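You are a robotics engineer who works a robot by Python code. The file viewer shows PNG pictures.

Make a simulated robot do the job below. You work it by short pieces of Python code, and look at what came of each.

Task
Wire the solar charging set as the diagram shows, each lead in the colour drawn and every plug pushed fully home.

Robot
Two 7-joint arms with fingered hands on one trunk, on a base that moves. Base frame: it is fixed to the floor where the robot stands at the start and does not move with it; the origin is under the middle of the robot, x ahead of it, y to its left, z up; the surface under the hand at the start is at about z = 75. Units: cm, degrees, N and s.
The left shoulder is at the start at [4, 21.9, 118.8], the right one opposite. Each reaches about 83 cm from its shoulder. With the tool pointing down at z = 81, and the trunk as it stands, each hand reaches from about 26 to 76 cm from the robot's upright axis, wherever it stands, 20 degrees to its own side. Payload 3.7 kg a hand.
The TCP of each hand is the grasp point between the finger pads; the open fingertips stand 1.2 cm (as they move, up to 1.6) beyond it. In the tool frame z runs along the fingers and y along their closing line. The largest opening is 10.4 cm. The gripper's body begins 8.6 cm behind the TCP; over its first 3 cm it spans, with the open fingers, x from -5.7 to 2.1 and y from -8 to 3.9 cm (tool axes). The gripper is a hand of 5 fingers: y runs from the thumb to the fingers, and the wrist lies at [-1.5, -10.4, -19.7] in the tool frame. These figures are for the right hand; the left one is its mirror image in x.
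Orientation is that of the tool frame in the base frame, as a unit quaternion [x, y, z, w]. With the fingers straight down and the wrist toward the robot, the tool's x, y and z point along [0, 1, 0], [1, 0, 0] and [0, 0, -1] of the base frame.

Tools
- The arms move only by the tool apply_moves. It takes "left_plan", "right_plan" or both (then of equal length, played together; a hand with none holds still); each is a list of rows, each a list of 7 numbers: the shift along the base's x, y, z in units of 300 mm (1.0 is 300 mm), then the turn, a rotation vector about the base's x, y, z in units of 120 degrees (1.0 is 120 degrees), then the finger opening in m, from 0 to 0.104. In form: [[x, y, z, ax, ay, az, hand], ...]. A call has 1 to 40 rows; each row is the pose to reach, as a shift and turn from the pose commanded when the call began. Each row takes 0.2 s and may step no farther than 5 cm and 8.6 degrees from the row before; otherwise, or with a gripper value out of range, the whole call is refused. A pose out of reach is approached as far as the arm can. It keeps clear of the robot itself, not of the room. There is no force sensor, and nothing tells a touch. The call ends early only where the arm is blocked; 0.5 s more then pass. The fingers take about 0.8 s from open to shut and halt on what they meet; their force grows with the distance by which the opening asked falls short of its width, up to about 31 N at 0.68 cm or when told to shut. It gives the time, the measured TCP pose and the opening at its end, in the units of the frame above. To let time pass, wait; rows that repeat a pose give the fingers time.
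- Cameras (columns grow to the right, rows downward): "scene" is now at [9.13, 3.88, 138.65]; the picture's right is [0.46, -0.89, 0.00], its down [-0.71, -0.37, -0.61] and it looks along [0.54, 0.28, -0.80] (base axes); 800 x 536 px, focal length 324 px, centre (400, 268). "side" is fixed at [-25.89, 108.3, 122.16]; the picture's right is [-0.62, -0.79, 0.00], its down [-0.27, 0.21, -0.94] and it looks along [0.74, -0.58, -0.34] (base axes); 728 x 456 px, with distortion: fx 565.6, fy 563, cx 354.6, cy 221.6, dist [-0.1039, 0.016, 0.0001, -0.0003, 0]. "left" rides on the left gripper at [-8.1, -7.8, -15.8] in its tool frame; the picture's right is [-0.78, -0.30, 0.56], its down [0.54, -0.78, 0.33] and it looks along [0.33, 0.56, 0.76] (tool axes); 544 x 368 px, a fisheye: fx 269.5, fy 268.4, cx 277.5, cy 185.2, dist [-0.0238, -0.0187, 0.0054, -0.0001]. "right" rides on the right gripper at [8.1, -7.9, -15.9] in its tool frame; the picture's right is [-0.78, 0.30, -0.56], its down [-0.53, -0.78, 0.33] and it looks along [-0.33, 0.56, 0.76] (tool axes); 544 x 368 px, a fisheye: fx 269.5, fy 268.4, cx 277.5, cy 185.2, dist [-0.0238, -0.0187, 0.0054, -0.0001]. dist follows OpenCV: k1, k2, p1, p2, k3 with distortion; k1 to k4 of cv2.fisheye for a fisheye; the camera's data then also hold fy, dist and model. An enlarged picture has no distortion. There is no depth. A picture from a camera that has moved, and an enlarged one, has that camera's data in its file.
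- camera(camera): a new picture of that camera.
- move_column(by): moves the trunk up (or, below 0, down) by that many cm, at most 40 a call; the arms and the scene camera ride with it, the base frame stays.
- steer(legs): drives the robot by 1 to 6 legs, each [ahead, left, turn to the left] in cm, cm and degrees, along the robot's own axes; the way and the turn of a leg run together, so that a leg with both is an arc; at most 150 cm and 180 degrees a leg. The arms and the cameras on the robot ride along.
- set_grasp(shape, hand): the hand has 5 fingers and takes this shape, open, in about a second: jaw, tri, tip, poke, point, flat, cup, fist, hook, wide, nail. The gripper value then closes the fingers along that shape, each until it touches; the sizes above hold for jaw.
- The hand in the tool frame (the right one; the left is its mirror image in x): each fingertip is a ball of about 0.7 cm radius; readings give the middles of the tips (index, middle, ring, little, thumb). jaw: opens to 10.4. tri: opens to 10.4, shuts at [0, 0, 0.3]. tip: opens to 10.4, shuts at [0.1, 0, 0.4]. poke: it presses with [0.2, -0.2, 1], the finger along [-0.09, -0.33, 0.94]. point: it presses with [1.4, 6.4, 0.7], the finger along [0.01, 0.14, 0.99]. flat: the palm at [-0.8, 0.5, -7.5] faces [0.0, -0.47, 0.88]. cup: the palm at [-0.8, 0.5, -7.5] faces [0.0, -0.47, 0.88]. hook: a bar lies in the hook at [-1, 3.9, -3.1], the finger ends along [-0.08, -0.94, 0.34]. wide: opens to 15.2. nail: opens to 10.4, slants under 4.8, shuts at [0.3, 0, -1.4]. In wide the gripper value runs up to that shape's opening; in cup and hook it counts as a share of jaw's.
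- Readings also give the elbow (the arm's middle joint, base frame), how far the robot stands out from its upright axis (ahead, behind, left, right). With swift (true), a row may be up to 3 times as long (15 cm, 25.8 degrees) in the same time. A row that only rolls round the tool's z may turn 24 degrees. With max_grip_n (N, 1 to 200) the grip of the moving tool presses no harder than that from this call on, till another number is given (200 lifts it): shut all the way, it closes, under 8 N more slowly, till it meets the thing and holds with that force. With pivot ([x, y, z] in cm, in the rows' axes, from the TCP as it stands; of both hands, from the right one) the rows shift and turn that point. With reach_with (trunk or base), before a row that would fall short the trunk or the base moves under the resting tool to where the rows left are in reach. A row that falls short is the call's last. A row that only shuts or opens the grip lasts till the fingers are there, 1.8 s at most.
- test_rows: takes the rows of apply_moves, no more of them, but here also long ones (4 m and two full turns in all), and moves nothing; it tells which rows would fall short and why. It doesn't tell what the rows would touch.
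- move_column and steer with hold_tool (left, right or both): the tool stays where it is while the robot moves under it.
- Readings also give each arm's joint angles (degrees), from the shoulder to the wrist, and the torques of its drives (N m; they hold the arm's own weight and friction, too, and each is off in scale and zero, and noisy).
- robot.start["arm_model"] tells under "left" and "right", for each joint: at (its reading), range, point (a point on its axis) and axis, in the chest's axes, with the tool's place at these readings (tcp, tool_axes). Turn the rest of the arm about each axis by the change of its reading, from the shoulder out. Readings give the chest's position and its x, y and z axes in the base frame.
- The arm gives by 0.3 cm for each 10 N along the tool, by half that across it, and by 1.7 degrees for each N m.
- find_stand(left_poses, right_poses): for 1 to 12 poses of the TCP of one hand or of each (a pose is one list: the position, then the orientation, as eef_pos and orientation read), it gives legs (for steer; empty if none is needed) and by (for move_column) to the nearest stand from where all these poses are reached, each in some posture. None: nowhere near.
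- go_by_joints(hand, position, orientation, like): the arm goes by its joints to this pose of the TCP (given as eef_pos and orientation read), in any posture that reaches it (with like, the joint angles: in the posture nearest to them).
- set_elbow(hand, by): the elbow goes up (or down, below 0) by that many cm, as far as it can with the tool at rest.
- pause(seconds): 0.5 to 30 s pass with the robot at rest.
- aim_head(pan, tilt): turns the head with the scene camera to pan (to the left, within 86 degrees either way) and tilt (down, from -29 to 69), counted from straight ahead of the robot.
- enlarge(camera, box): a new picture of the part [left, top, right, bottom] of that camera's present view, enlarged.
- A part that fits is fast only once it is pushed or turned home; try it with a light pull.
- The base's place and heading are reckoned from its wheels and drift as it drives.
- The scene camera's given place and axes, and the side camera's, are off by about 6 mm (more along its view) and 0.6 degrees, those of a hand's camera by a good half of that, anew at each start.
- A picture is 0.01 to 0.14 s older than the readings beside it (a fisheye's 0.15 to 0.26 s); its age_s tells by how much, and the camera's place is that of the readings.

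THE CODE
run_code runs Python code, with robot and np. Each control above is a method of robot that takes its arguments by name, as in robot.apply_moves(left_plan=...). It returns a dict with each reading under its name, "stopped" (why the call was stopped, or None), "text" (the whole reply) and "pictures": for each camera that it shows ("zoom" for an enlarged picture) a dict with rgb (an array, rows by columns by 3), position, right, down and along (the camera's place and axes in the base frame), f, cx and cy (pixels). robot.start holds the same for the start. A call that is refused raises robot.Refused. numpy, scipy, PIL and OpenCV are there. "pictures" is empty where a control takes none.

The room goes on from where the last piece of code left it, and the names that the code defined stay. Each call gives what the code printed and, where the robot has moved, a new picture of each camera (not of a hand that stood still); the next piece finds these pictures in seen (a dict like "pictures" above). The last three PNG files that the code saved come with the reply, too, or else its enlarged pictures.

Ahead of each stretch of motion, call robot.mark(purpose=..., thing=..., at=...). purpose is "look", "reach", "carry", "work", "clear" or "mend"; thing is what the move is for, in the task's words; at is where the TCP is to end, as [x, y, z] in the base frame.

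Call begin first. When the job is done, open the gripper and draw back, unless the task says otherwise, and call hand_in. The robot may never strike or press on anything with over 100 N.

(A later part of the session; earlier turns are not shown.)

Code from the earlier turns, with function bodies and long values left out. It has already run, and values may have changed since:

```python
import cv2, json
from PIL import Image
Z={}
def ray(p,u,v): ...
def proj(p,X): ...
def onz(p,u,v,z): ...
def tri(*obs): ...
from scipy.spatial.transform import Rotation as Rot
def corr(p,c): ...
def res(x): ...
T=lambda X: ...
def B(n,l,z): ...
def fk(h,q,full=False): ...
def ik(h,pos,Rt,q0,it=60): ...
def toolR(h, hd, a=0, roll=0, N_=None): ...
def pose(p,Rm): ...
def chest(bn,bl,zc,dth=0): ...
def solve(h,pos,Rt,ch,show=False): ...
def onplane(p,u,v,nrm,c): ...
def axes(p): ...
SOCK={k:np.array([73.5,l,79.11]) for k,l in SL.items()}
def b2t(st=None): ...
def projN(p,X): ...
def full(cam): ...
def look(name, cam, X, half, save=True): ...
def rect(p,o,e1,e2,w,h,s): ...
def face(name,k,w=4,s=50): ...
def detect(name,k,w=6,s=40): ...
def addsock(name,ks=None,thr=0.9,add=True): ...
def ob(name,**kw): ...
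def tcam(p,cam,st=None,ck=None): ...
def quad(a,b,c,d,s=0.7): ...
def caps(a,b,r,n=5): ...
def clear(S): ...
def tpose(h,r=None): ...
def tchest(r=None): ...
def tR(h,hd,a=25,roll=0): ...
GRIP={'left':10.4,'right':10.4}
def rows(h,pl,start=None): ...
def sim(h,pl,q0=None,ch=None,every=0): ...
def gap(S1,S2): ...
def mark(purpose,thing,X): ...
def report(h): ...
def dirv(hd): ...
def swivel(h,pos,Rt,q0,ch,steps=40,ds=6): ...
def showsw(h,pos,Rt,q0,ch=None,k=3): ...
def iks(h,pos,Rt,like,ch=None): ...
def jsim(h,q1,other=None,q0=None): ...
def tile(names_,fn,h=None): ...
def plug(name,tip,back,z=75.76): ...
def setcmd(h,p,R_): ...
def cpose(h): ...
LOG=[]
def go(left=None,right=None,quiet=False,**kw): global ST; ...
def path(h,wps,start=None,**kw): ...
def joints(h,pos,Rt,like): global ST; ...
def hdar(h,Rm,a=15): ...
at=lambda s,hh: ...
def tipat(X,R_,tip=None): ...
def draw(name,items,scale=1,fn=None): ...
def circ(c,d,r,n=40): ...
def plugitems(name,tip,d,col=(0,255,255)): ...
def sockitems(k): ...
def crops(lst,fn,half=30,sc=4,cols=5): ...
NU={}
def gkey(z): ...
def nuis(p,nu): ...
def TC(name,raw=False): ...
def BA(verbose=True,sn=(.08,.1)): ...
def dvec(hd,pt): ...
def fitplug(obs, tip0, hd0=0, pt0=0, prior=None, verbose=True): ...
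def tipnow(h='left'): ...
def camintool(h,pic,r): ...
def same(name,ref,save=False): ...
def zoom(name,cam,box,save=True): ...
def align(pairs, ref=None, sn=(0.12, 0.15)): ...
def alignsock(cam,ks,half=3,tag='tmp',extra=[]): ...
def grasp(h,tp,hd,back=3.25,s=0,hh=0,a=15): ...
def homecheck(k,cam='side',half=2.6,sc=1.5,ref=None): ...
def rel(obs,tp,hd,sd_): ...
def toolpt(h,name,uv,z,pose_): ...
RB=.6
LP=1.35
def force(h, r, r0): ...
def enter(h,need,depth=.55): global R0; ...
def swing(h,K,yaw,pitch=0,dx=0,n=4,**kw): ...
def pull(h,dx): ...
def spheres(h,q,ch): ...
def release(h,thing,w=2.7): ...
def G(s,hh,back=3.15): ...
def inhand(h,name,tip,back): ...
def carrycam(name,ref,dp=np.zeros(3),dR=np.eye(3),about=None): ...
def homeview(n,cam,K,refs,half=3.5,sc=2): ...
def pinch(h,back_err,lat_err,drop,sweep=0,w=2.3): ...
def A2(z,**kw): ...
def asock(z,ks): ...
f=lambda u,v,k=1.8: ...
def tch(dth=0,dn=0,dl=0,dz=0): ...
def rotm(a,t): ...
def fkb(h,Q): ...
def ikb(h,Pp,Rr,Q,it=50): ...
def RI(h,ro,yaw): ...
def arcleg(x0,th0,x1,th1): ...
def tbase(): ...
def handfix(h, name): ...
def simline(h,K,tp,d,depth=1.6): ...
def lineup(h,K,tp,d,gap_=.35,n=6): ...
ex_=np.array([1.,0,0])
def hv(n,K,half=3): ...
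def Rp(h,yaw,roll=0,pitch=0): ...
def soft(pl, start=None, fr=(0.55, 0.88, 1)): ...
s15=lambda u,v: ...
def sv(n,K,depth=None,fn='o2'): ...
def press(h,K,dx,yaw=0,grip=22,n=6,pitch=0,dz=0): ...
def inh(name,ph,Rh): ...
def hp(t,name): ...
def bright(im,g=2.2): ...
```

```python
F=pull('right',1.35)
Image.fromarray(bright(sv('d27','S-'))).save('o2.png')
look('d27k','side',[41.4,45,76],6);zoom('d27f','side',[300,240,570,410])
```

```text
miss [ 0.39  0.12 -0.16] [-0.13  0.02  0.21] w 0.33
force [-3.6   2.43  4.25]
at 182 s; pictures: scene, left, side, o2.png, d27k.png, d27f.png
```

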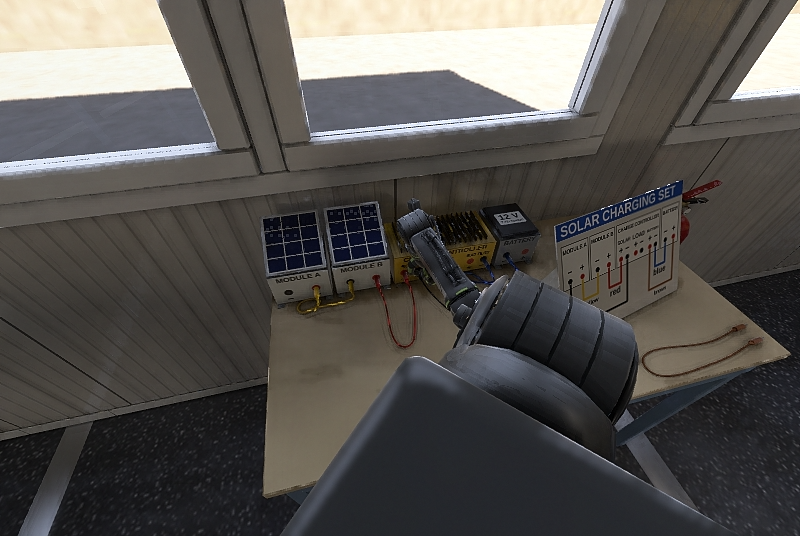

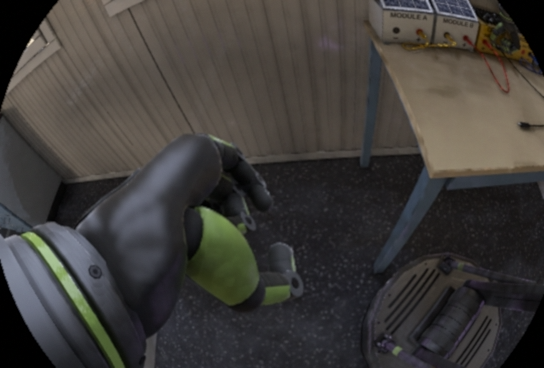

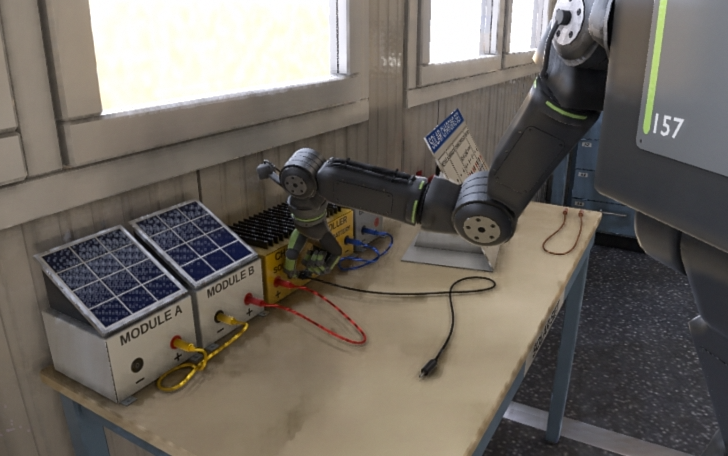

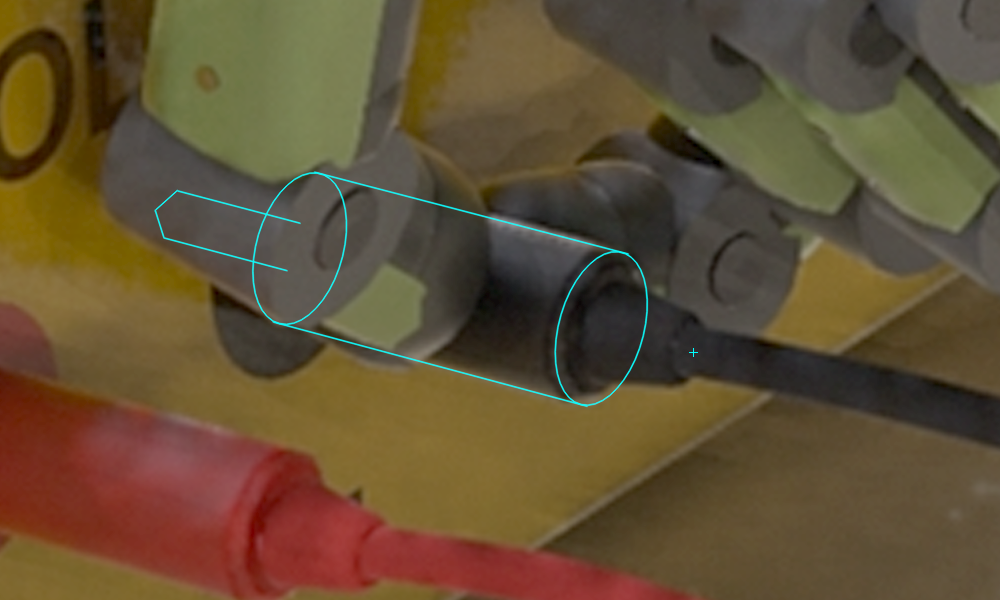

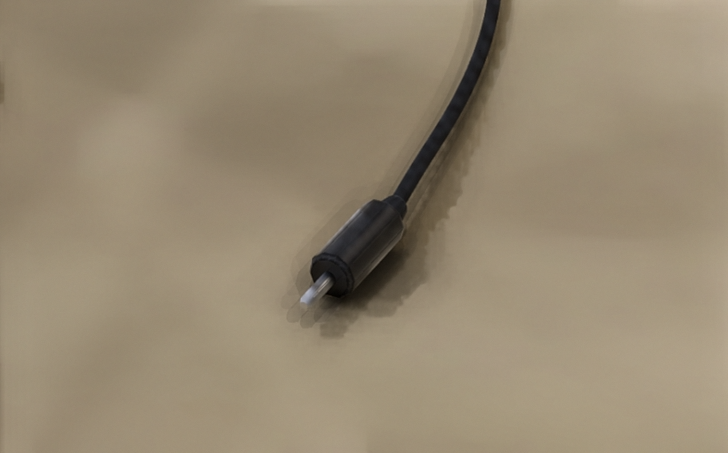

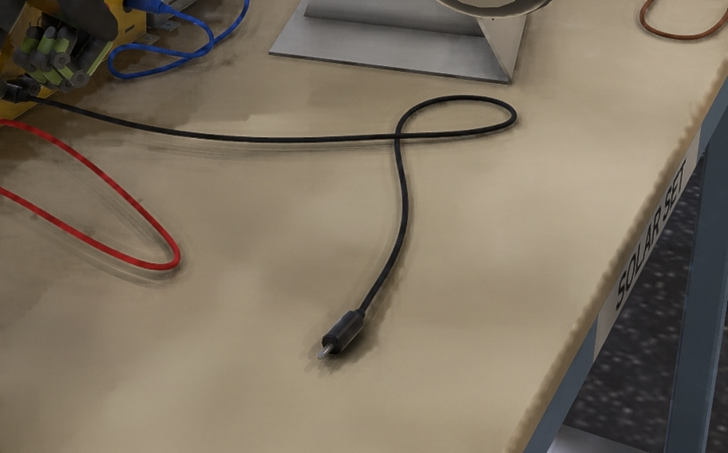

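```python
k1,hk1=plug('d27k',(304,302),(400,200))
print([onz(TC('d27f'),u,v,75.35).round(1) for u,v in((398,137),(515,115),(460,97),(405,220),(200,135),(175,262))])
k1=k1-.1*dirv(hk1)
pg,Rg=grasp('right',k1,hk1,back=3.4,s=0,hh=1.6)
p0,R0_=cpose('right');print(p0,hdar('right',R0_),pg)
pr=p0+[.2,0,0];rel_=[(pr,R0_,1.6),(pr,R0_,2.3),(pr,R0_,2.7)]
GRIP['right']=2.7
pl=path('right',[(pr+[-1.4,-.4,3.0],Rp('right',-2,19,1),2.7),(np.array([59,42,81.8]),Rp('right',36,10,-2),2.6),(np.array([47,46,79.3]),Rp('right',74,2,-3),2.5),(pg+[.6,0.1,1.5],Rp('right',hk1-1,0,-1),2.5),(pg,Rg,2.5)],start=(pr,R0_))
GRIP['right']=0
pl=soft(pl,fr=(.85,1));print(len(pl))
q,S=sim('right',pl,every=3)
pp=pg-[0,0,1.5]
TIPr=np.array([3.4,-.4,-.4])
def segclear(S,a,b,r):
    a=np.array(a,float);b=np.array(b,float);t=np.clip((S[:,:3]-a)@(b-a)/((b-a)@(b-a)),0,1);dd=np.linalg.norm(S[:,:3]-a-t[:,None]*(b-a),axis=1)-S[:,3]-r;return round(float(dd.min()),1),int(dd.argmin())
for ro in(12,20):
    Rm_=RI('right',ro,22);pm=tipat(SOCK['A-']+[-3.2,-.4,.2],Rm_,TIPr)
    pl2=path('right',[(pp+[1,1.5,4],Rp('right',82,1,-1),0),(np.array([52,57,81]),Rp('right',58,ro*.4,0),0),(np.array([63,66,80]),Rp('right',33,ro*.8,4),0),(pm,Rm_,0)],start=(pp,Rg))
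    q2,S=sim('right',pl2,q,every=4)
    Rf=Rp('right',-9,ro,-4)
    q3,S=sim('right',path('right',[(tipat(SOCK['A-']+[1.35,0,0],Rf,TIPr),Rf,0)],start=(pm,Rm_)),q2)
    print('A+ plug',segclear(S[-1],SOCK['A+'],SOCK['A+']-[6.5,0,0],.6))
```

```text
plug d27k [41.46 48.41 75.76] len 5.23 hd 87.0
[array([47.8, 21. , 75.4]), array([41.8, 13.3, 75.4]), array([46.3, 12.4, 75.4]), array([43.1, 31.8, 75.4]), array([60.2, 27.9, 75.4]), array([53.2, 43.5, 75.4])]
[71.73 35.73 78.05] (-4.3, -3.9) [41.36 45.   75.84]
17
right 0 True [  1.  31.  30.  88.   6. -98. 113.] elbow [37. 32. 96.]
right 3 True [-12.  29.  27. 106.   7. -98. 105.] elbow [32. 28. 96.]
right 6 True [-22.  29.  20. 120.   5. -96.  99.] elbow [29. 25. 97.]
right 9 True [-34.  29.  12. 130.  -0. -85.  93.] elbow [25. 22. 99.]
right 12 True [-48.  30.   4. 135. -12. -68.  89.] elbow [ 21.  18. 103.]
right 15 True [-59.  28.   1. 130. -23. -47.  92.] elbow [ 18.  16. 107.]
right 16 True [-59.  28.   1. 130. -23. -46.  92.] elbow [ 17.  16. 107.]
{'stand': (19.4, 43, 0), 'dev': (1.4, 20, 0), 'wall': (5.9, 25, 0), 'table': (2.0, 20, 16)}
right 0 True [-57.  27.   1. 131. -22. -50.  91.] elbow [ 18.  16. 106.]
right 4 True [-28.  20.  -3. 133. -16. -85.  87.] elbow [22. 26. 96.]
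right 8 True [  1.   9.  -4. 110. -22. -97.  95.] elbow [29. 41. 92.]
right 12 True [ 23.   3.   0.  77. -28. -92. 113.] elbow [35. 51. 95.]
right 13 True [ 26.   2.   1.  72. -29. -91. 116.] elbow [36. 52. 95.]
{'stand': (25.6, 43, 4), 'dev': (4.0, 23, 13), 'wall': (13.7, 24, 13), 'table': (2.6, 20, 0)}
right 6 False [ 63.   4.  10.   8. -31. -85. 148.] elbow [ 46.  61. 110.]
{'stand': (38.1, 43, 0), 'dev': (0.4, 20, 6), 'wall': (3.8, 25, 6), 'table': (3.3, 23, 0)}
A+ plug (2.1, 23)
right 0 True [-57.  27.   1. 131. -22. -50.  91.] elbow [ 18.  16. 106.]
right 4 True [-27.  21.  -2. 133. -12. -86.  88.] elbow [23. 26. 96.]
right 8 True [  2.  11.  -2. 111. -15. -97.  96.] elbow [30. 40. 92.]
right 12 True [ 21.   4.   2.  81. -21. -89. 114.] elbow [35. 50. 94.]
right 13 True [ 22.   4.   3.  77. -22. -88. 116.] elbow [35. 50. 95.]
{'stand': (25.0, 43, 4), 'dev': (4.0, 23, 13), 'wall': (13.7, 24, 13), 'table': (2.6, 20, 0)}
right 6 True [ 49.   3.  12.  36. -25. -92. 141.] elbow [ 43.  58. 104.]
{'stand': (36.6, 43, 0), 'dev': (0.3, 20, 6), 'wall': (4.1, 25, 6), 'table': (2.7, 23, 0)}
A+ plug (2.1, 23)
at 182 s; pictures: none, as the robot has not moved
```

```python
mark('clear','black lead, first plug',pr+[-1.4,-.4,3])
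go(right=rel_+pl[:2],quiet=True)
mark('reach','black lead, second plug',pg-[0,0,1.5])
go(right=pl[2:])
look('r28','right',k1-2.5*dirv(hk1)+[0,0,.8],5);look('d28','side',k1-3*dirv(hk1)+[0,0,1.5],5)
Image.fromarray(bright(hv('d28h','S-'))).save('o1.png')
```

```text
miss [-0.12  0.21  0.09] [-0.12  0.16 -0.06] w 2.67
right t 187.1 tcp [41.32 45.05 76.04] hd,pitch (87.0, -0.5) w 2.54 q [-58.5, 27.4, 2.0, 129.8, -21.8, -46.3, 90.0] elbow [ 17.  16. 107.] tips [0.16, 2.0, -1.37] [0.14, -2.09, -1.56] chest [  5.23  55.74 123.22] {'stand': (28.5, 10), 'dev': (27.6, 4), 'wall': (40.6, 4), 'table': (2.3, 20)}
  miss [-0.04  0.05  0.19] [-0.48 -0.04  0.01] w 2.54
at 187 s; pictures: scene, right, side, r28.png, d28.png, o1.png
```

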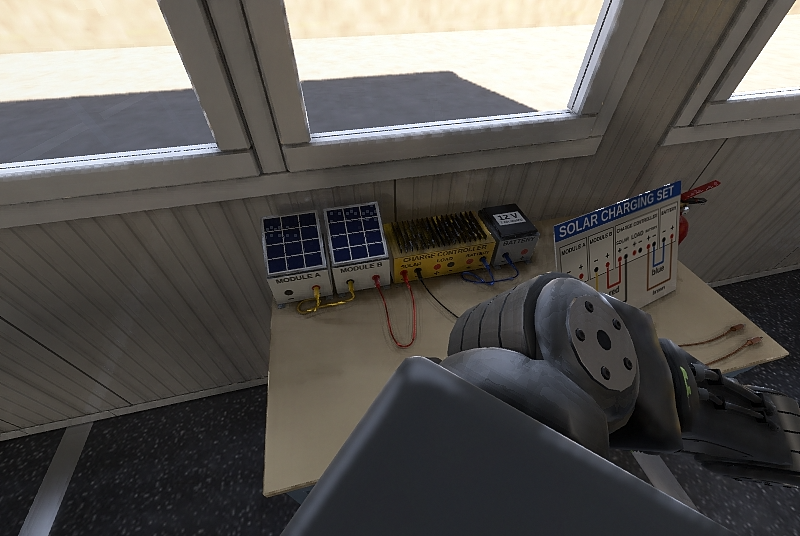

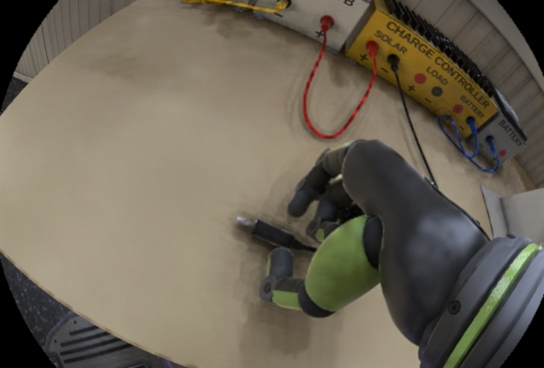

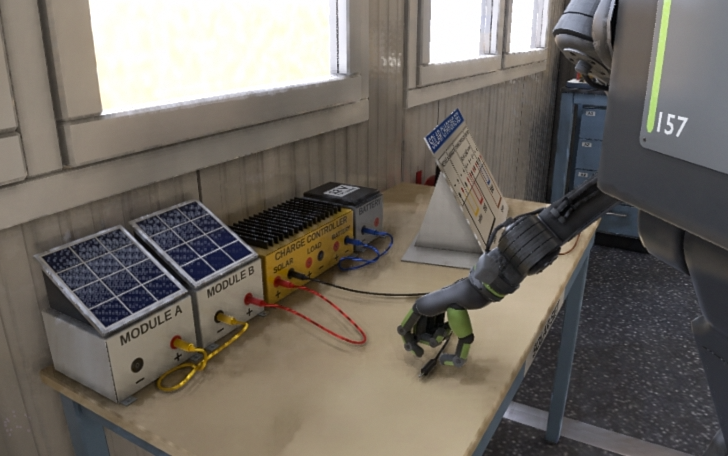

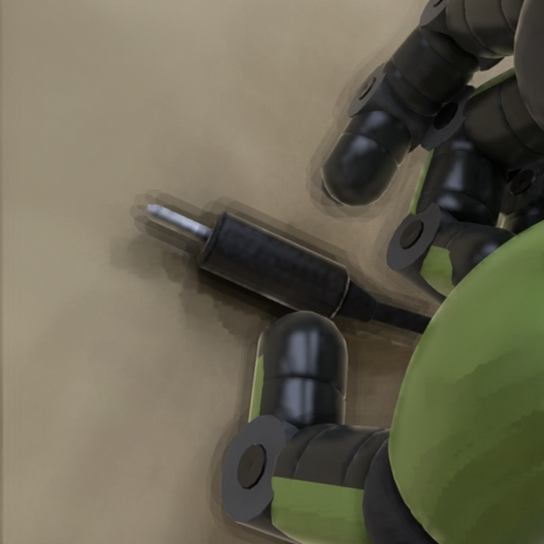

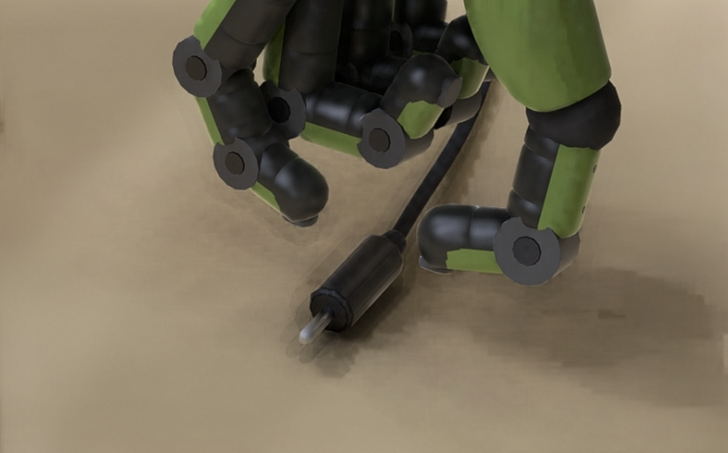

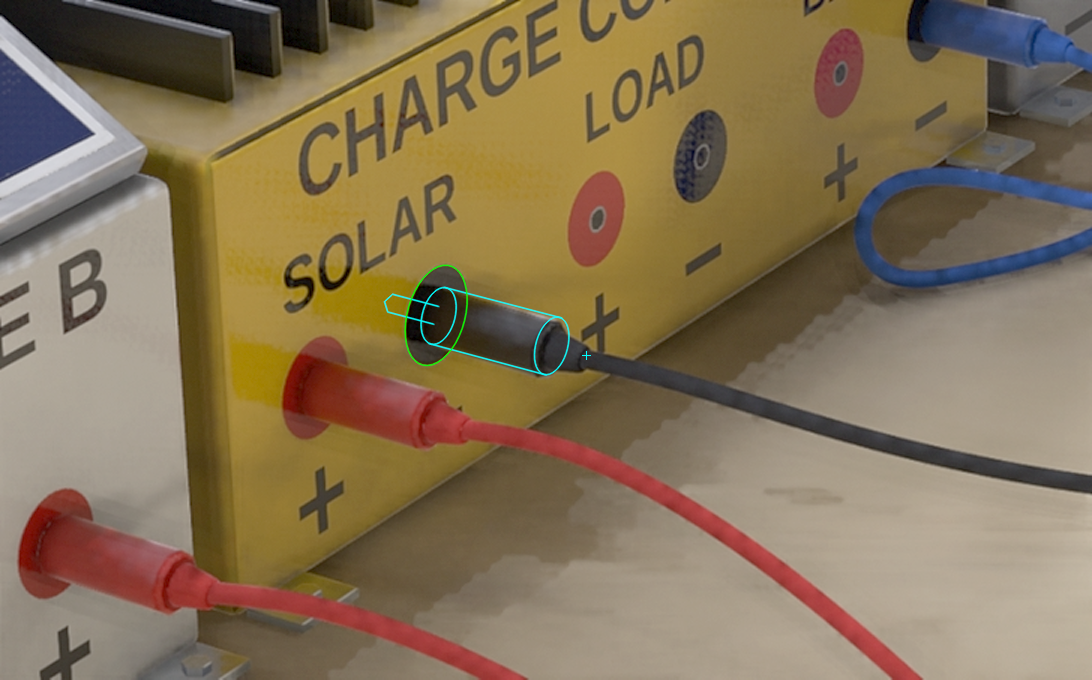

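```python
k1s,_=plug('d28',(302,338),(396,235))
ex=[('r28',k1s-.04*dirv(hk1),np.array([147.5,208]))]
alignsock('right',['L+','L-','C+'],5,extra=ex)
ph,Rh=handfix('right','r28');print(ph,hdar('right',Rh),cpose('right')[0],tpose('right')[0])
for nm,a,b in(('thumb',(252,467),(527,250)),('idx',(367,90),(235,162)),('mid',(411,234),(379,139)),('K1',(147.5,208),(302,338))):
    X,e_=tri((TC('r28'),*a),(TC('d28'),*b));print(nm,X,e_,Rh.T@(X-ph))
ta,ha=plug('r28',(147.5,208),(372,309))
pgn,Rgn=grasp('right',ta,hk1,back=3.35,s=0,hh=1.6)
e=ph-pgn;be=-(e@dirv(hk1));le=e@Rgn[:,1];print('back err',be,'lat err',le,'z',e[2])
tile(['r28'],'t1')
```

```text
plug d28 [41.5  48.45 75.76] len 5.24 hd 87.7
L+ 0.94 L- 0.97 C+ 0.98 align r28 [ 0.   -0.06 -0.1   0.01  0.08  0.1 ] res 0.009
[41.31 45.01 75.92] (87.1, -0.5) [41.36 45.   75.84] [41.32 45.05 76.04]
thumb [37.   45.54 78.09] [0.01, 0.01] [ 0.84 -4.33 -2.02]
idx [44.96 45.14 77.78] [0.0, 0.0] [ 0.77  3.64 -1.72]
mid [41.57 43.98 78.9 ] [0.01, 0.01] [-0.23  0.32 -3.14]
K1 [41.51 48.4  75.73] [0.0, 0.0] [3.24 0.04 1.04]
plug r28 [41.5  48.41 75.76] len 5.18 hd 87.5
back err 0.14640783844564872 lat err -0.09275637268911302 z 0.08113629494621932
at 187 s; pictures: t1.png
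```

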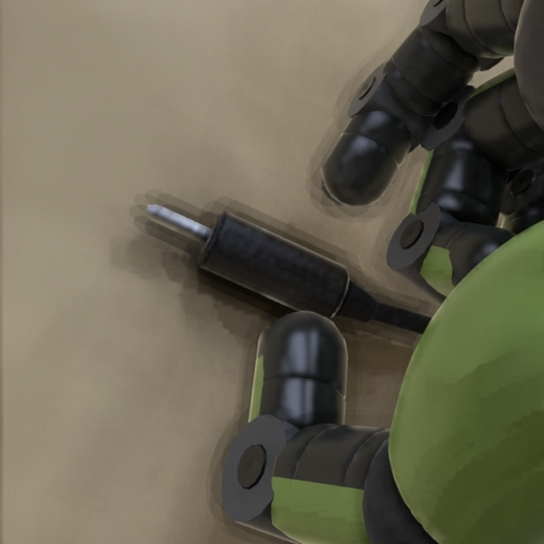

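```python
LOGT={r_['t']:r_ for r_ in LOG};Ts=[];Rs_=[]
for nm,t_ in(('r2h',134.4),('r2g',136.0),('r4',139.1),('r5',140.5),('r11',150.7),('r12',153.3),('r13',156.7),('r14',157.8),('r20',169.3),('r21',171.7),('r22',176.0),('r23p',177.1),('r28',187.1)):
    raw=TC(nm,True);p_,R_=tpose('right',LOGT[t_]);Ts.append(R_.T@(raw['position']-p_));Rs_.append(R_.T@axes(raw))
Ts=np.array(Ts);print(Ts.mean(0),Ts.std(0));CT=Ts.mean(0);CR=Rot.from_matrix(Rs_).mean().as_matrix()
print(np.degrees((Rot.from_matrix(Rs_)*Rot.from_matrix(CR).inv()).as_rotvec()).std(0))
def handfix(h,name):
    a=TC(name);R_=axes(a)@CR.T;return a['position']-R_@CT,R_
for n1,n2,pts in(('r20','d20',(((226,527),(606,285)),((343,139),(294,191)),((386,293),(447,170)))),('r28','d28',(((252,467),(527,250)),((367,90),(235,162)),((411,234),(379,139))))):
    ph,Rh=handfix('right',n1);print(ph,[ (Rh.T@(tri((TC(n1),*a),(TC(n2),*b))[0]-ph)).round(2) for a,b in pts])
for nm in('r2h','r2g','r11','r21'):print(nm,handfix('right',nm)[0])
ph,Rh=handfix('right','r28')
e=ph-pgn;be=-(e@dirv(hk1));le=e@Rgn[:,1];print('back err',be,'lat err',le,'z',e[2])
```

```text
[  8.52  -7.69 -15.6 ] [0.11 0.11 0.11]
[0.1  0.05 0.07]
[36.74 45.63 75.72] [array([ 0.79, -4.22, -2.09]), array([ 0.72,  3.77, -1.77]), array([-0.25,  0.34, -3.18])]
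[41.29 45.1  75.98] [array([ 0.75, -4.3 , -1.98]), array([ 0.67,  3.66, -1.69]), array([-0.33,  0.34, -3.11])]
r2h [62.39 25.46 75.92]
r2g [62.05 26.09 74.4 ]
r11 [64.15 21.66 75.8 ]
r21 [36.65 45.75 74.44]
back err 0.05817899129854964 lat err -0.11608788145265592 z 0.1344400342651113
at 187 s; pictures: none, as the robot has not moved
```

```python
pinch('right',be,le+.05,1.58)
look('r29','right',k1-2.5*dirv(hk1)+[0,0,.5],5);look('d29','side',k1-3*dirv(hk1)+[0,0,1.5],5)
```

```text
right t 188.9 tcp [41.41 45.   74.39] hd,pitch (87.0, -0.5) w 0.89 q [-56.8, 27.1, 0.7, 126.5, -23.3, -44.8, 91.3] elbow [ 17.  17. 106.] tips [0.34, 0.96, -1.34] [0.26, -1.42, -1.52] chest [  5.21  55.75 123.26] {'stand': (28.6, 10), 'dev': (27.5, 4), 'wall': (41.1, 4), 'table': (0.8, 20)}
  miss [-0.02 -0.05  0.12] [-0.48 -0.04  0.01] w 0.89
at 189 s; pictures: scene, right, side, r29.png, d29.png
```

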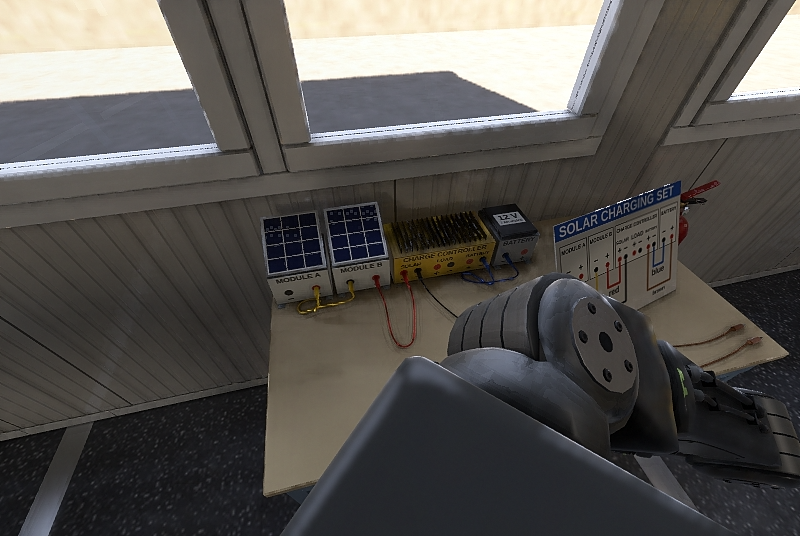

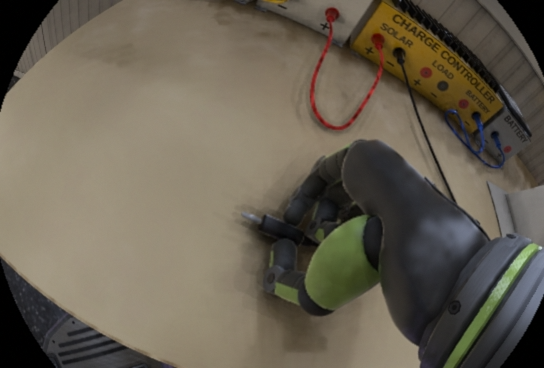

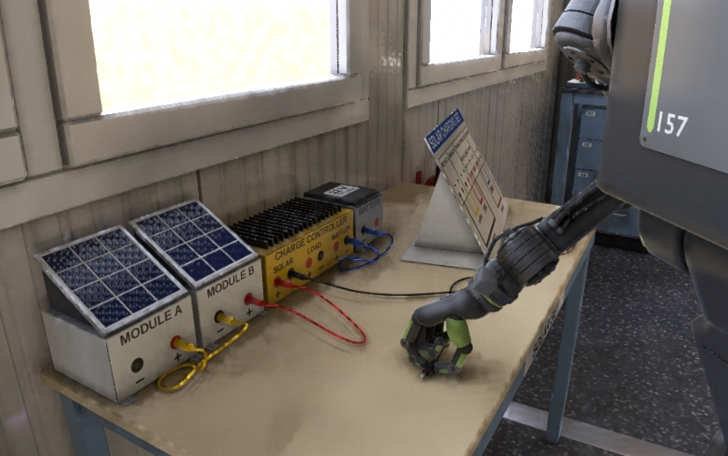

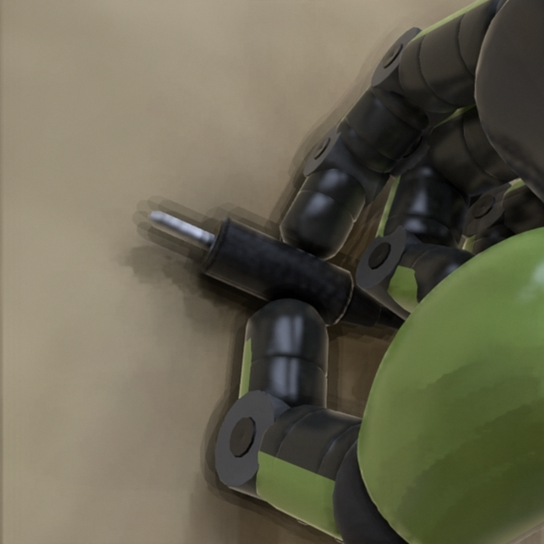

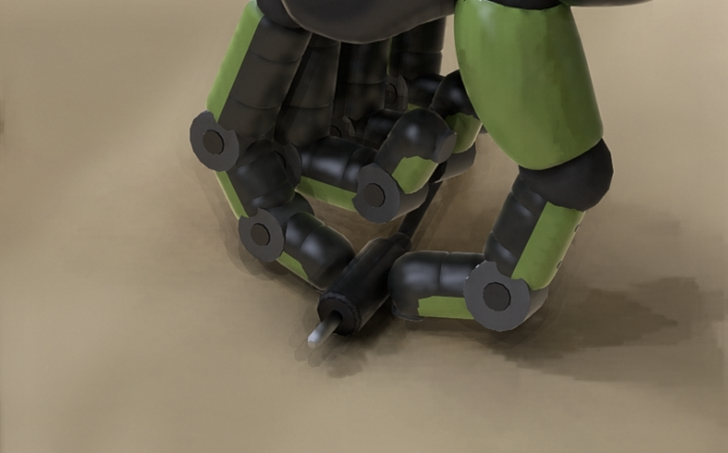

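```python
TIPr=np.array([3.35,-.35,-.45])
pc,Rc_=cpose('right');Rm_=RI('right',24,25)
pm=tipat(SOCK['A-']+[-3.1,-.9,.3],Rm_,TIPr)
lift=[(pc+[0,0,.5],Rc_,0),(pc+[.1,.1,1.4],Rc_,0)]
pl=lift+path('right',[(pc+[1.5,2.5,4.3],Rp('right',81,2,-1),0),(np.array([52,57,82]),Rp('right',56,11,1),0),(np.array([63,65.5,80.3]),Rp('right',32,19,7),0),(pm,Rm_,0)],start=lift[-1][:2],v=3.0)
pl=soft(pl,fr=(.85,1))
print(len(pl));q,S=sim('right',pl,every=3)
r_=robot.test_rows(right_plan=rows('right',pl,cpose('right')));print(r_['text'][:60])
if 'every row is in reach' in r_['text']:
    mark('carry','black lead, second plug to module A -',tipat(SOCK['A-']-[.35,0,0],RI('right',24,-3),TIPr))
    go(right=pl,max_grip_n=14)
    look('r30','right',SOCK['A-']-[3,1,0],7);look('d30','side',SOCK['A-']-[3.5,0,0],5)
```

```text
18
right 0 True [-57.  27.   1. 127. -23. -45.  91.] elbow [ 17.  16. 106.]
right 3 True [-50.  28.   0. 135. -16. -63.  88.] elbow [ 19.  18. 104.]
right 6 True [-26.  22.  -1. 133.  -9. -87.  88.] elbow [23. 26. 96.]
right 9 True [ -7.  15.  -1. 120.  -9. -97.  93.] elbow [28. 35. 93.]
right 12 True [  8.  10.   1. 102. -13. -94. 103.] elbow [31. 43. 93.]
right 15 True [ 18.   7.   3.  83. -16. -85. 113.] elbow [34. 48. 94.]
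right 17 True [ 20.   6.   3.  80. -17. -83. 115.] elbow [35. 49. 94.]
{'stand': (24.8, 43, 7), 'dev': (3.6, 23, 17), 'wall': (14.0, 24, 17), 'table': (1.0, 20, 0)}
every row is in reach
right fingertips at the last pose, as 
right t 193.0 tcp [67.58 68.69 77.48] hd,pitch (22.4, 9.6) w 0.47 q [19.5, 13.1, -5.5, 80.7, -8.9, -85.8, 122.5] elbow [37. 46. 94.] tips [0.43, 0.82, -1.4] [0.26, -1.26, -1.62] chest [  5.17  56.   123.07] {'stand': (31.4, 43), 'dev': (3.9, 23), 'wall': (14.1, 24), 'table': (2.3, 13)}
  miss [-0.14  0.21 -0.08] [-0.08  0.29 -0.67] w 0.47
at 193 s; pictures: scene, right, side, r30.png, d30.png
```

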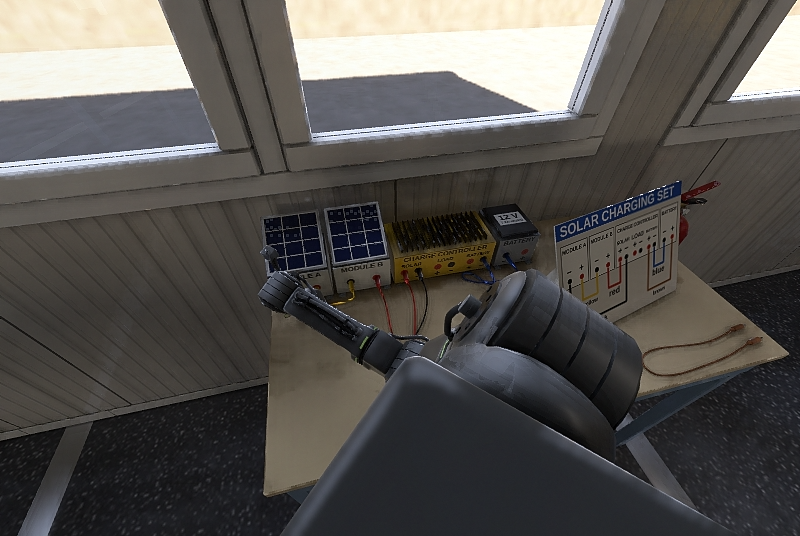

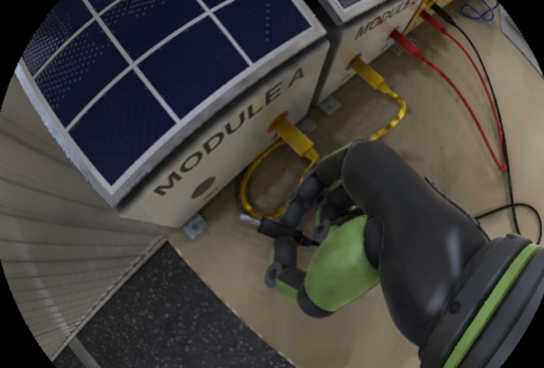

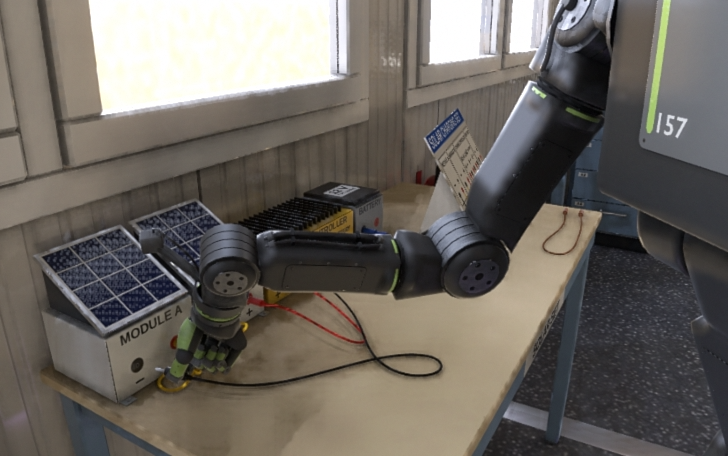

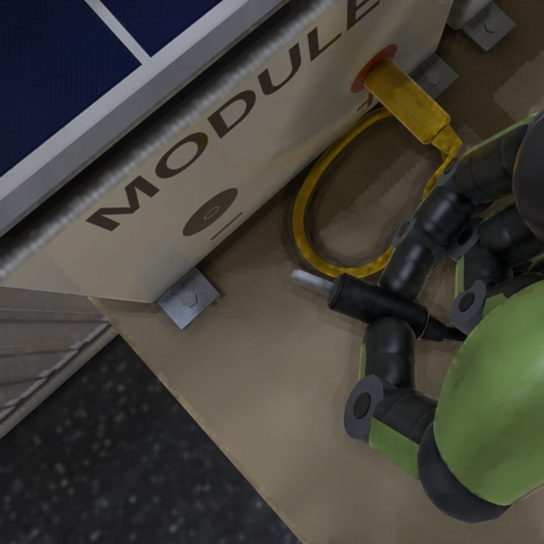

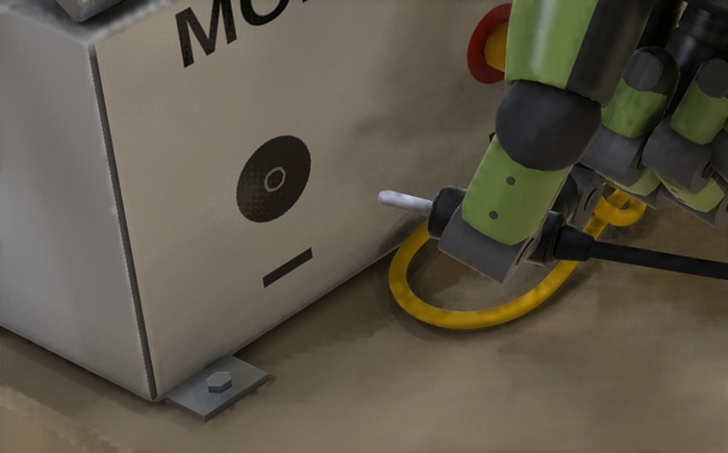

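```python
look('r30p','right',SOCK['A-']-[5.0,1.5,0],3.6,False)
print(detect('r30','A-'),detect('d30','A-'))
FREE_A1=np.array([72.71,73.13,75.49]);print(projN(TC('d30'),FREE_A1))
crops([('r30',189,299),('r30',433,77),('r30',489,27),('d30',219,379),('d30',379,197),('d30',441,208),('d30',551,240),('d30',590,251)],'t1',half=30,sc=5,cols=4)
Image.fromarray(bright(cv2.resize(Z['r30p']['rgb'],None,fx=1.5,fy=1.5,interpolation=cv2.INTER_CUBIC))).save('t2.png')
```

```text
(array([210.52, 211.59]), 0.9715389609336853, array([ 0.  ,  0.02, -0.51])) (array([273.7 , 178.43]), 0.9766122102737427, array([ 0.  , -0.01, -0.01]))
[[218.38 378.5 ]]
at 193 s; pictures: t1.png, t2.png
```

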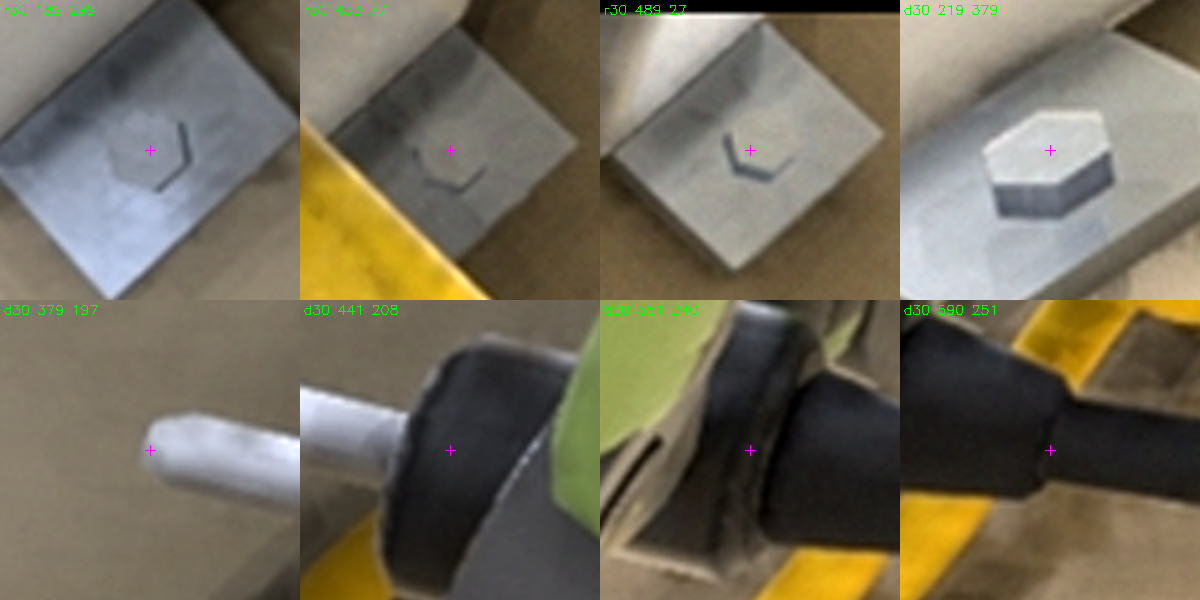

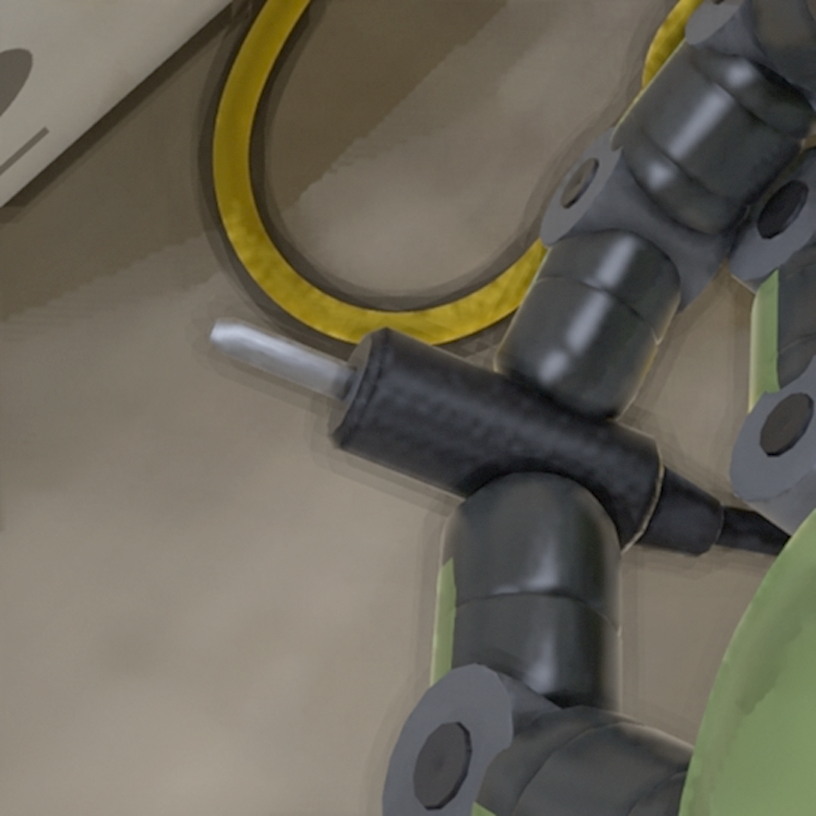

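```python
align(asock('r30',['A-'])+A2('r30',bA2=(433.2,78.2),bB1=(491.4,25))+[('r30',FREE_A1,np.array([188.2,299]))])
tp,d=fitplug([('r30p','pt',0,*s15(211,332)),('r30p','e',RB,*s15(392,329)),('r30p','e',RB,*s15(490,369)),('r30p','e',RB,*s15(645,434)),('r30p','e',RB,*s15(342,449)),('r30p','e',RB,*s15(455,495)),('r30p','pt',5.1,*s15(712,525)),
 ('d30','pt',0,377.6,195.6),('d30','e',RB,449.4,185.2),('d30','e',RB,431,236.6),('d30','e',RB,555,211.2),('d30','e',RB,544,265.4),('d30','pt',5.1,590,249.6)],SOCK['A-']-[3,.7,0],24,10)
ph,Rh=handfix('right','r30');print(ph,cpose('right')[0],Rh.T@(tp-ph),Rh.T@d)
Image.fromarray(np.hstack([bright(draw('r30p',plugitems('r30p',tp,d),1.25)),bright(draw('d30',plugitems('d30',tp,d)+sockitems('A-'),1.5)[:680])])).save('o1.png')
q=simline('right','A-',tp,d,depth=2.4)
print(segclear(spheres('right',q,tchest()),SOCK['A+'],SOCK['A+']-[6.5,0,0],.6))
```

```text
A- 0.97 align r30 [ 0.13 -0.01 -0.05 -0.04 -0.14  0.07] res 0.021
tip [70.35 69.79 79.4 ] hd,pitch [25.6  13.11] rscale 1.005 +- [0.02 0.02 0.03 0.39 0.52] maxres 1.5
[67.54 68.76 77.44] [67.72 68.47 77.56] [ 3.52 -0.42 -0.47] [ 0.97 -0.07  0.22]
right 5 True [ 44.   9.   1.  45. -10. -90. 135.] elbow [ 44.  55. 102.]
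{'stand': (32.1, 43, 0), 'dev': (-0.3, 20, 5), 'wall': (3.8, 25, 5), 'table': (2.4, 23, 0)}
[(20, -0.3), (7, 0.1), (23, 0.1), (19, 0.2), (6, 0.2), (22, 0.4)]
(1.2, 22)
at 193 s; pictures: o1.png
```

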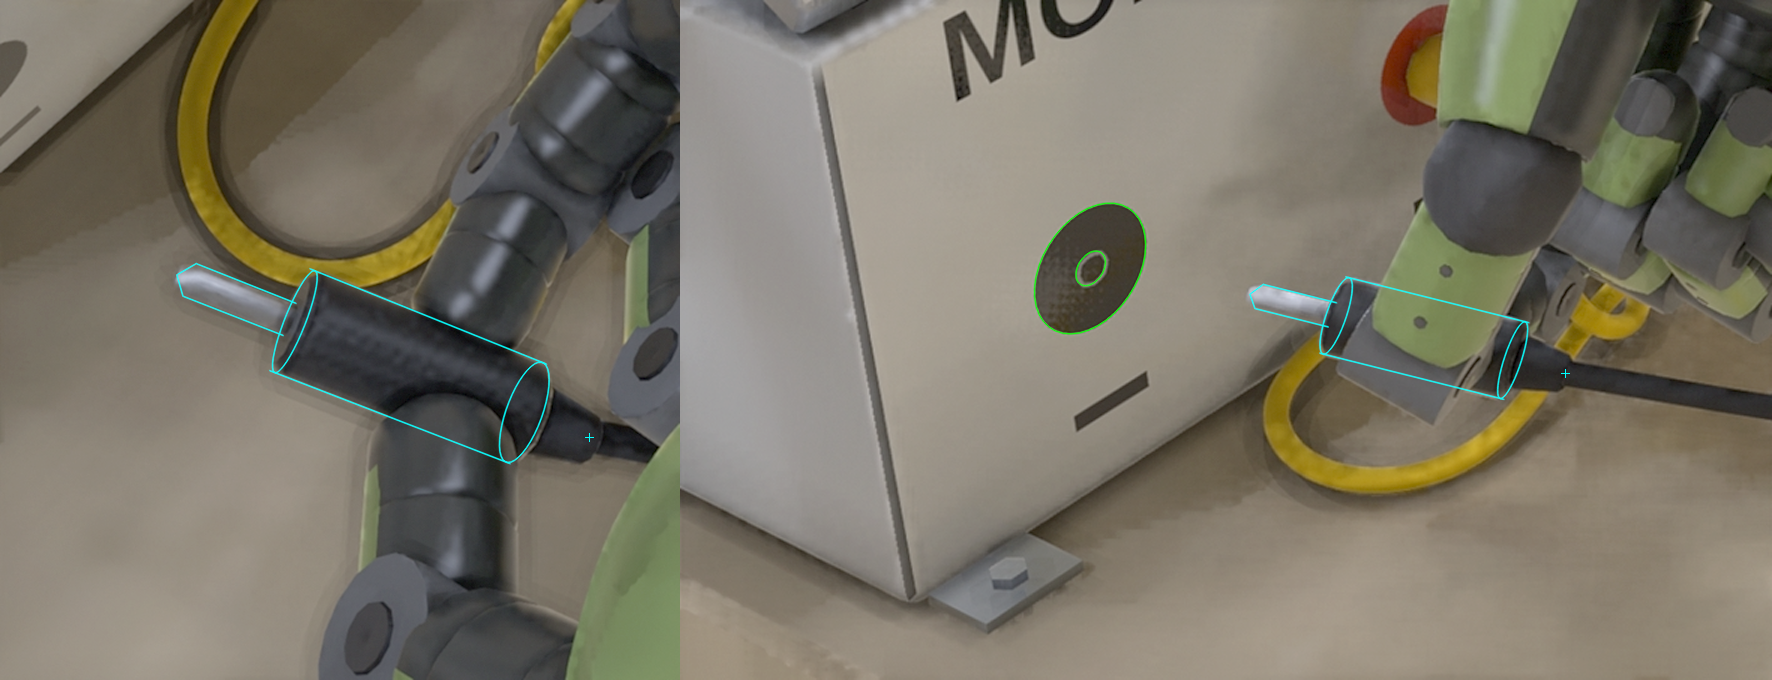

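```python
tp0,d0=tp,d
tgt,dR=lineup('right','A-',tp,d,n=7)
look('r31p','right',SOCK['A-']-[1.8,-1,0],4.0,False);look('d31','side',SOCK['A-']-[3,0,0],4,False);look('r31y','right',SOCK['A+']-[2.5,0,0],3,False)
carrycam('r31p','r30',dp=tgt-tp0,dR=dR,about=tp0);print(NU[gkey('r31p')])
tab=lambda l_:(np.array([[73.5,l_-.92,75.29],[72.09,l_-.92,75.29],[72.09,l_+.92,75.29],[73.5,l_+.92,75.29]]),(255,0,255))
Image.fromarray(np.hstack([bright(draw('r31p',plugitems('r31p',tgt,ex_)+[tab(73.13)],1.6)),bright(draw('r31y',plugitems('r31y',SOCK['A+']+[LP,0,0],ex_),1.6))])).save('o1.png')
Image.fromarray(bright(draw('d31',plugitems('d31',tgt,ex_)+sockitems('A-'),3)[200:1000,400:1900])).save('o2.png')
```

```text
right t 195.7 tcp [69.88 70.45 77.94] hd,pitch (-2.0, -3.3) w 0.43 q [38.0, 9.1, -1.4, 55.7, -7.7, -96.0, 137.9] elbow [ 42.  54. 100.] tips [0.44, 0.81, -1.25] [0.18, -1.29, -1.51] chest [  5.47  56.07 122.97] {'stand': (37.0, 43), 'dev': (2.3, 20), 'wall': (6.2, 25), 'table': (2.6, 23)}
  miss [ 0.01  0.1  -0.05] [0.2  0.   0.34] w 0.43
[-0.1   0.23  0.05 -0.09  0.23 -0.89]
at 196 s; pictures: scene, right, side, o1.png, o2.png
```

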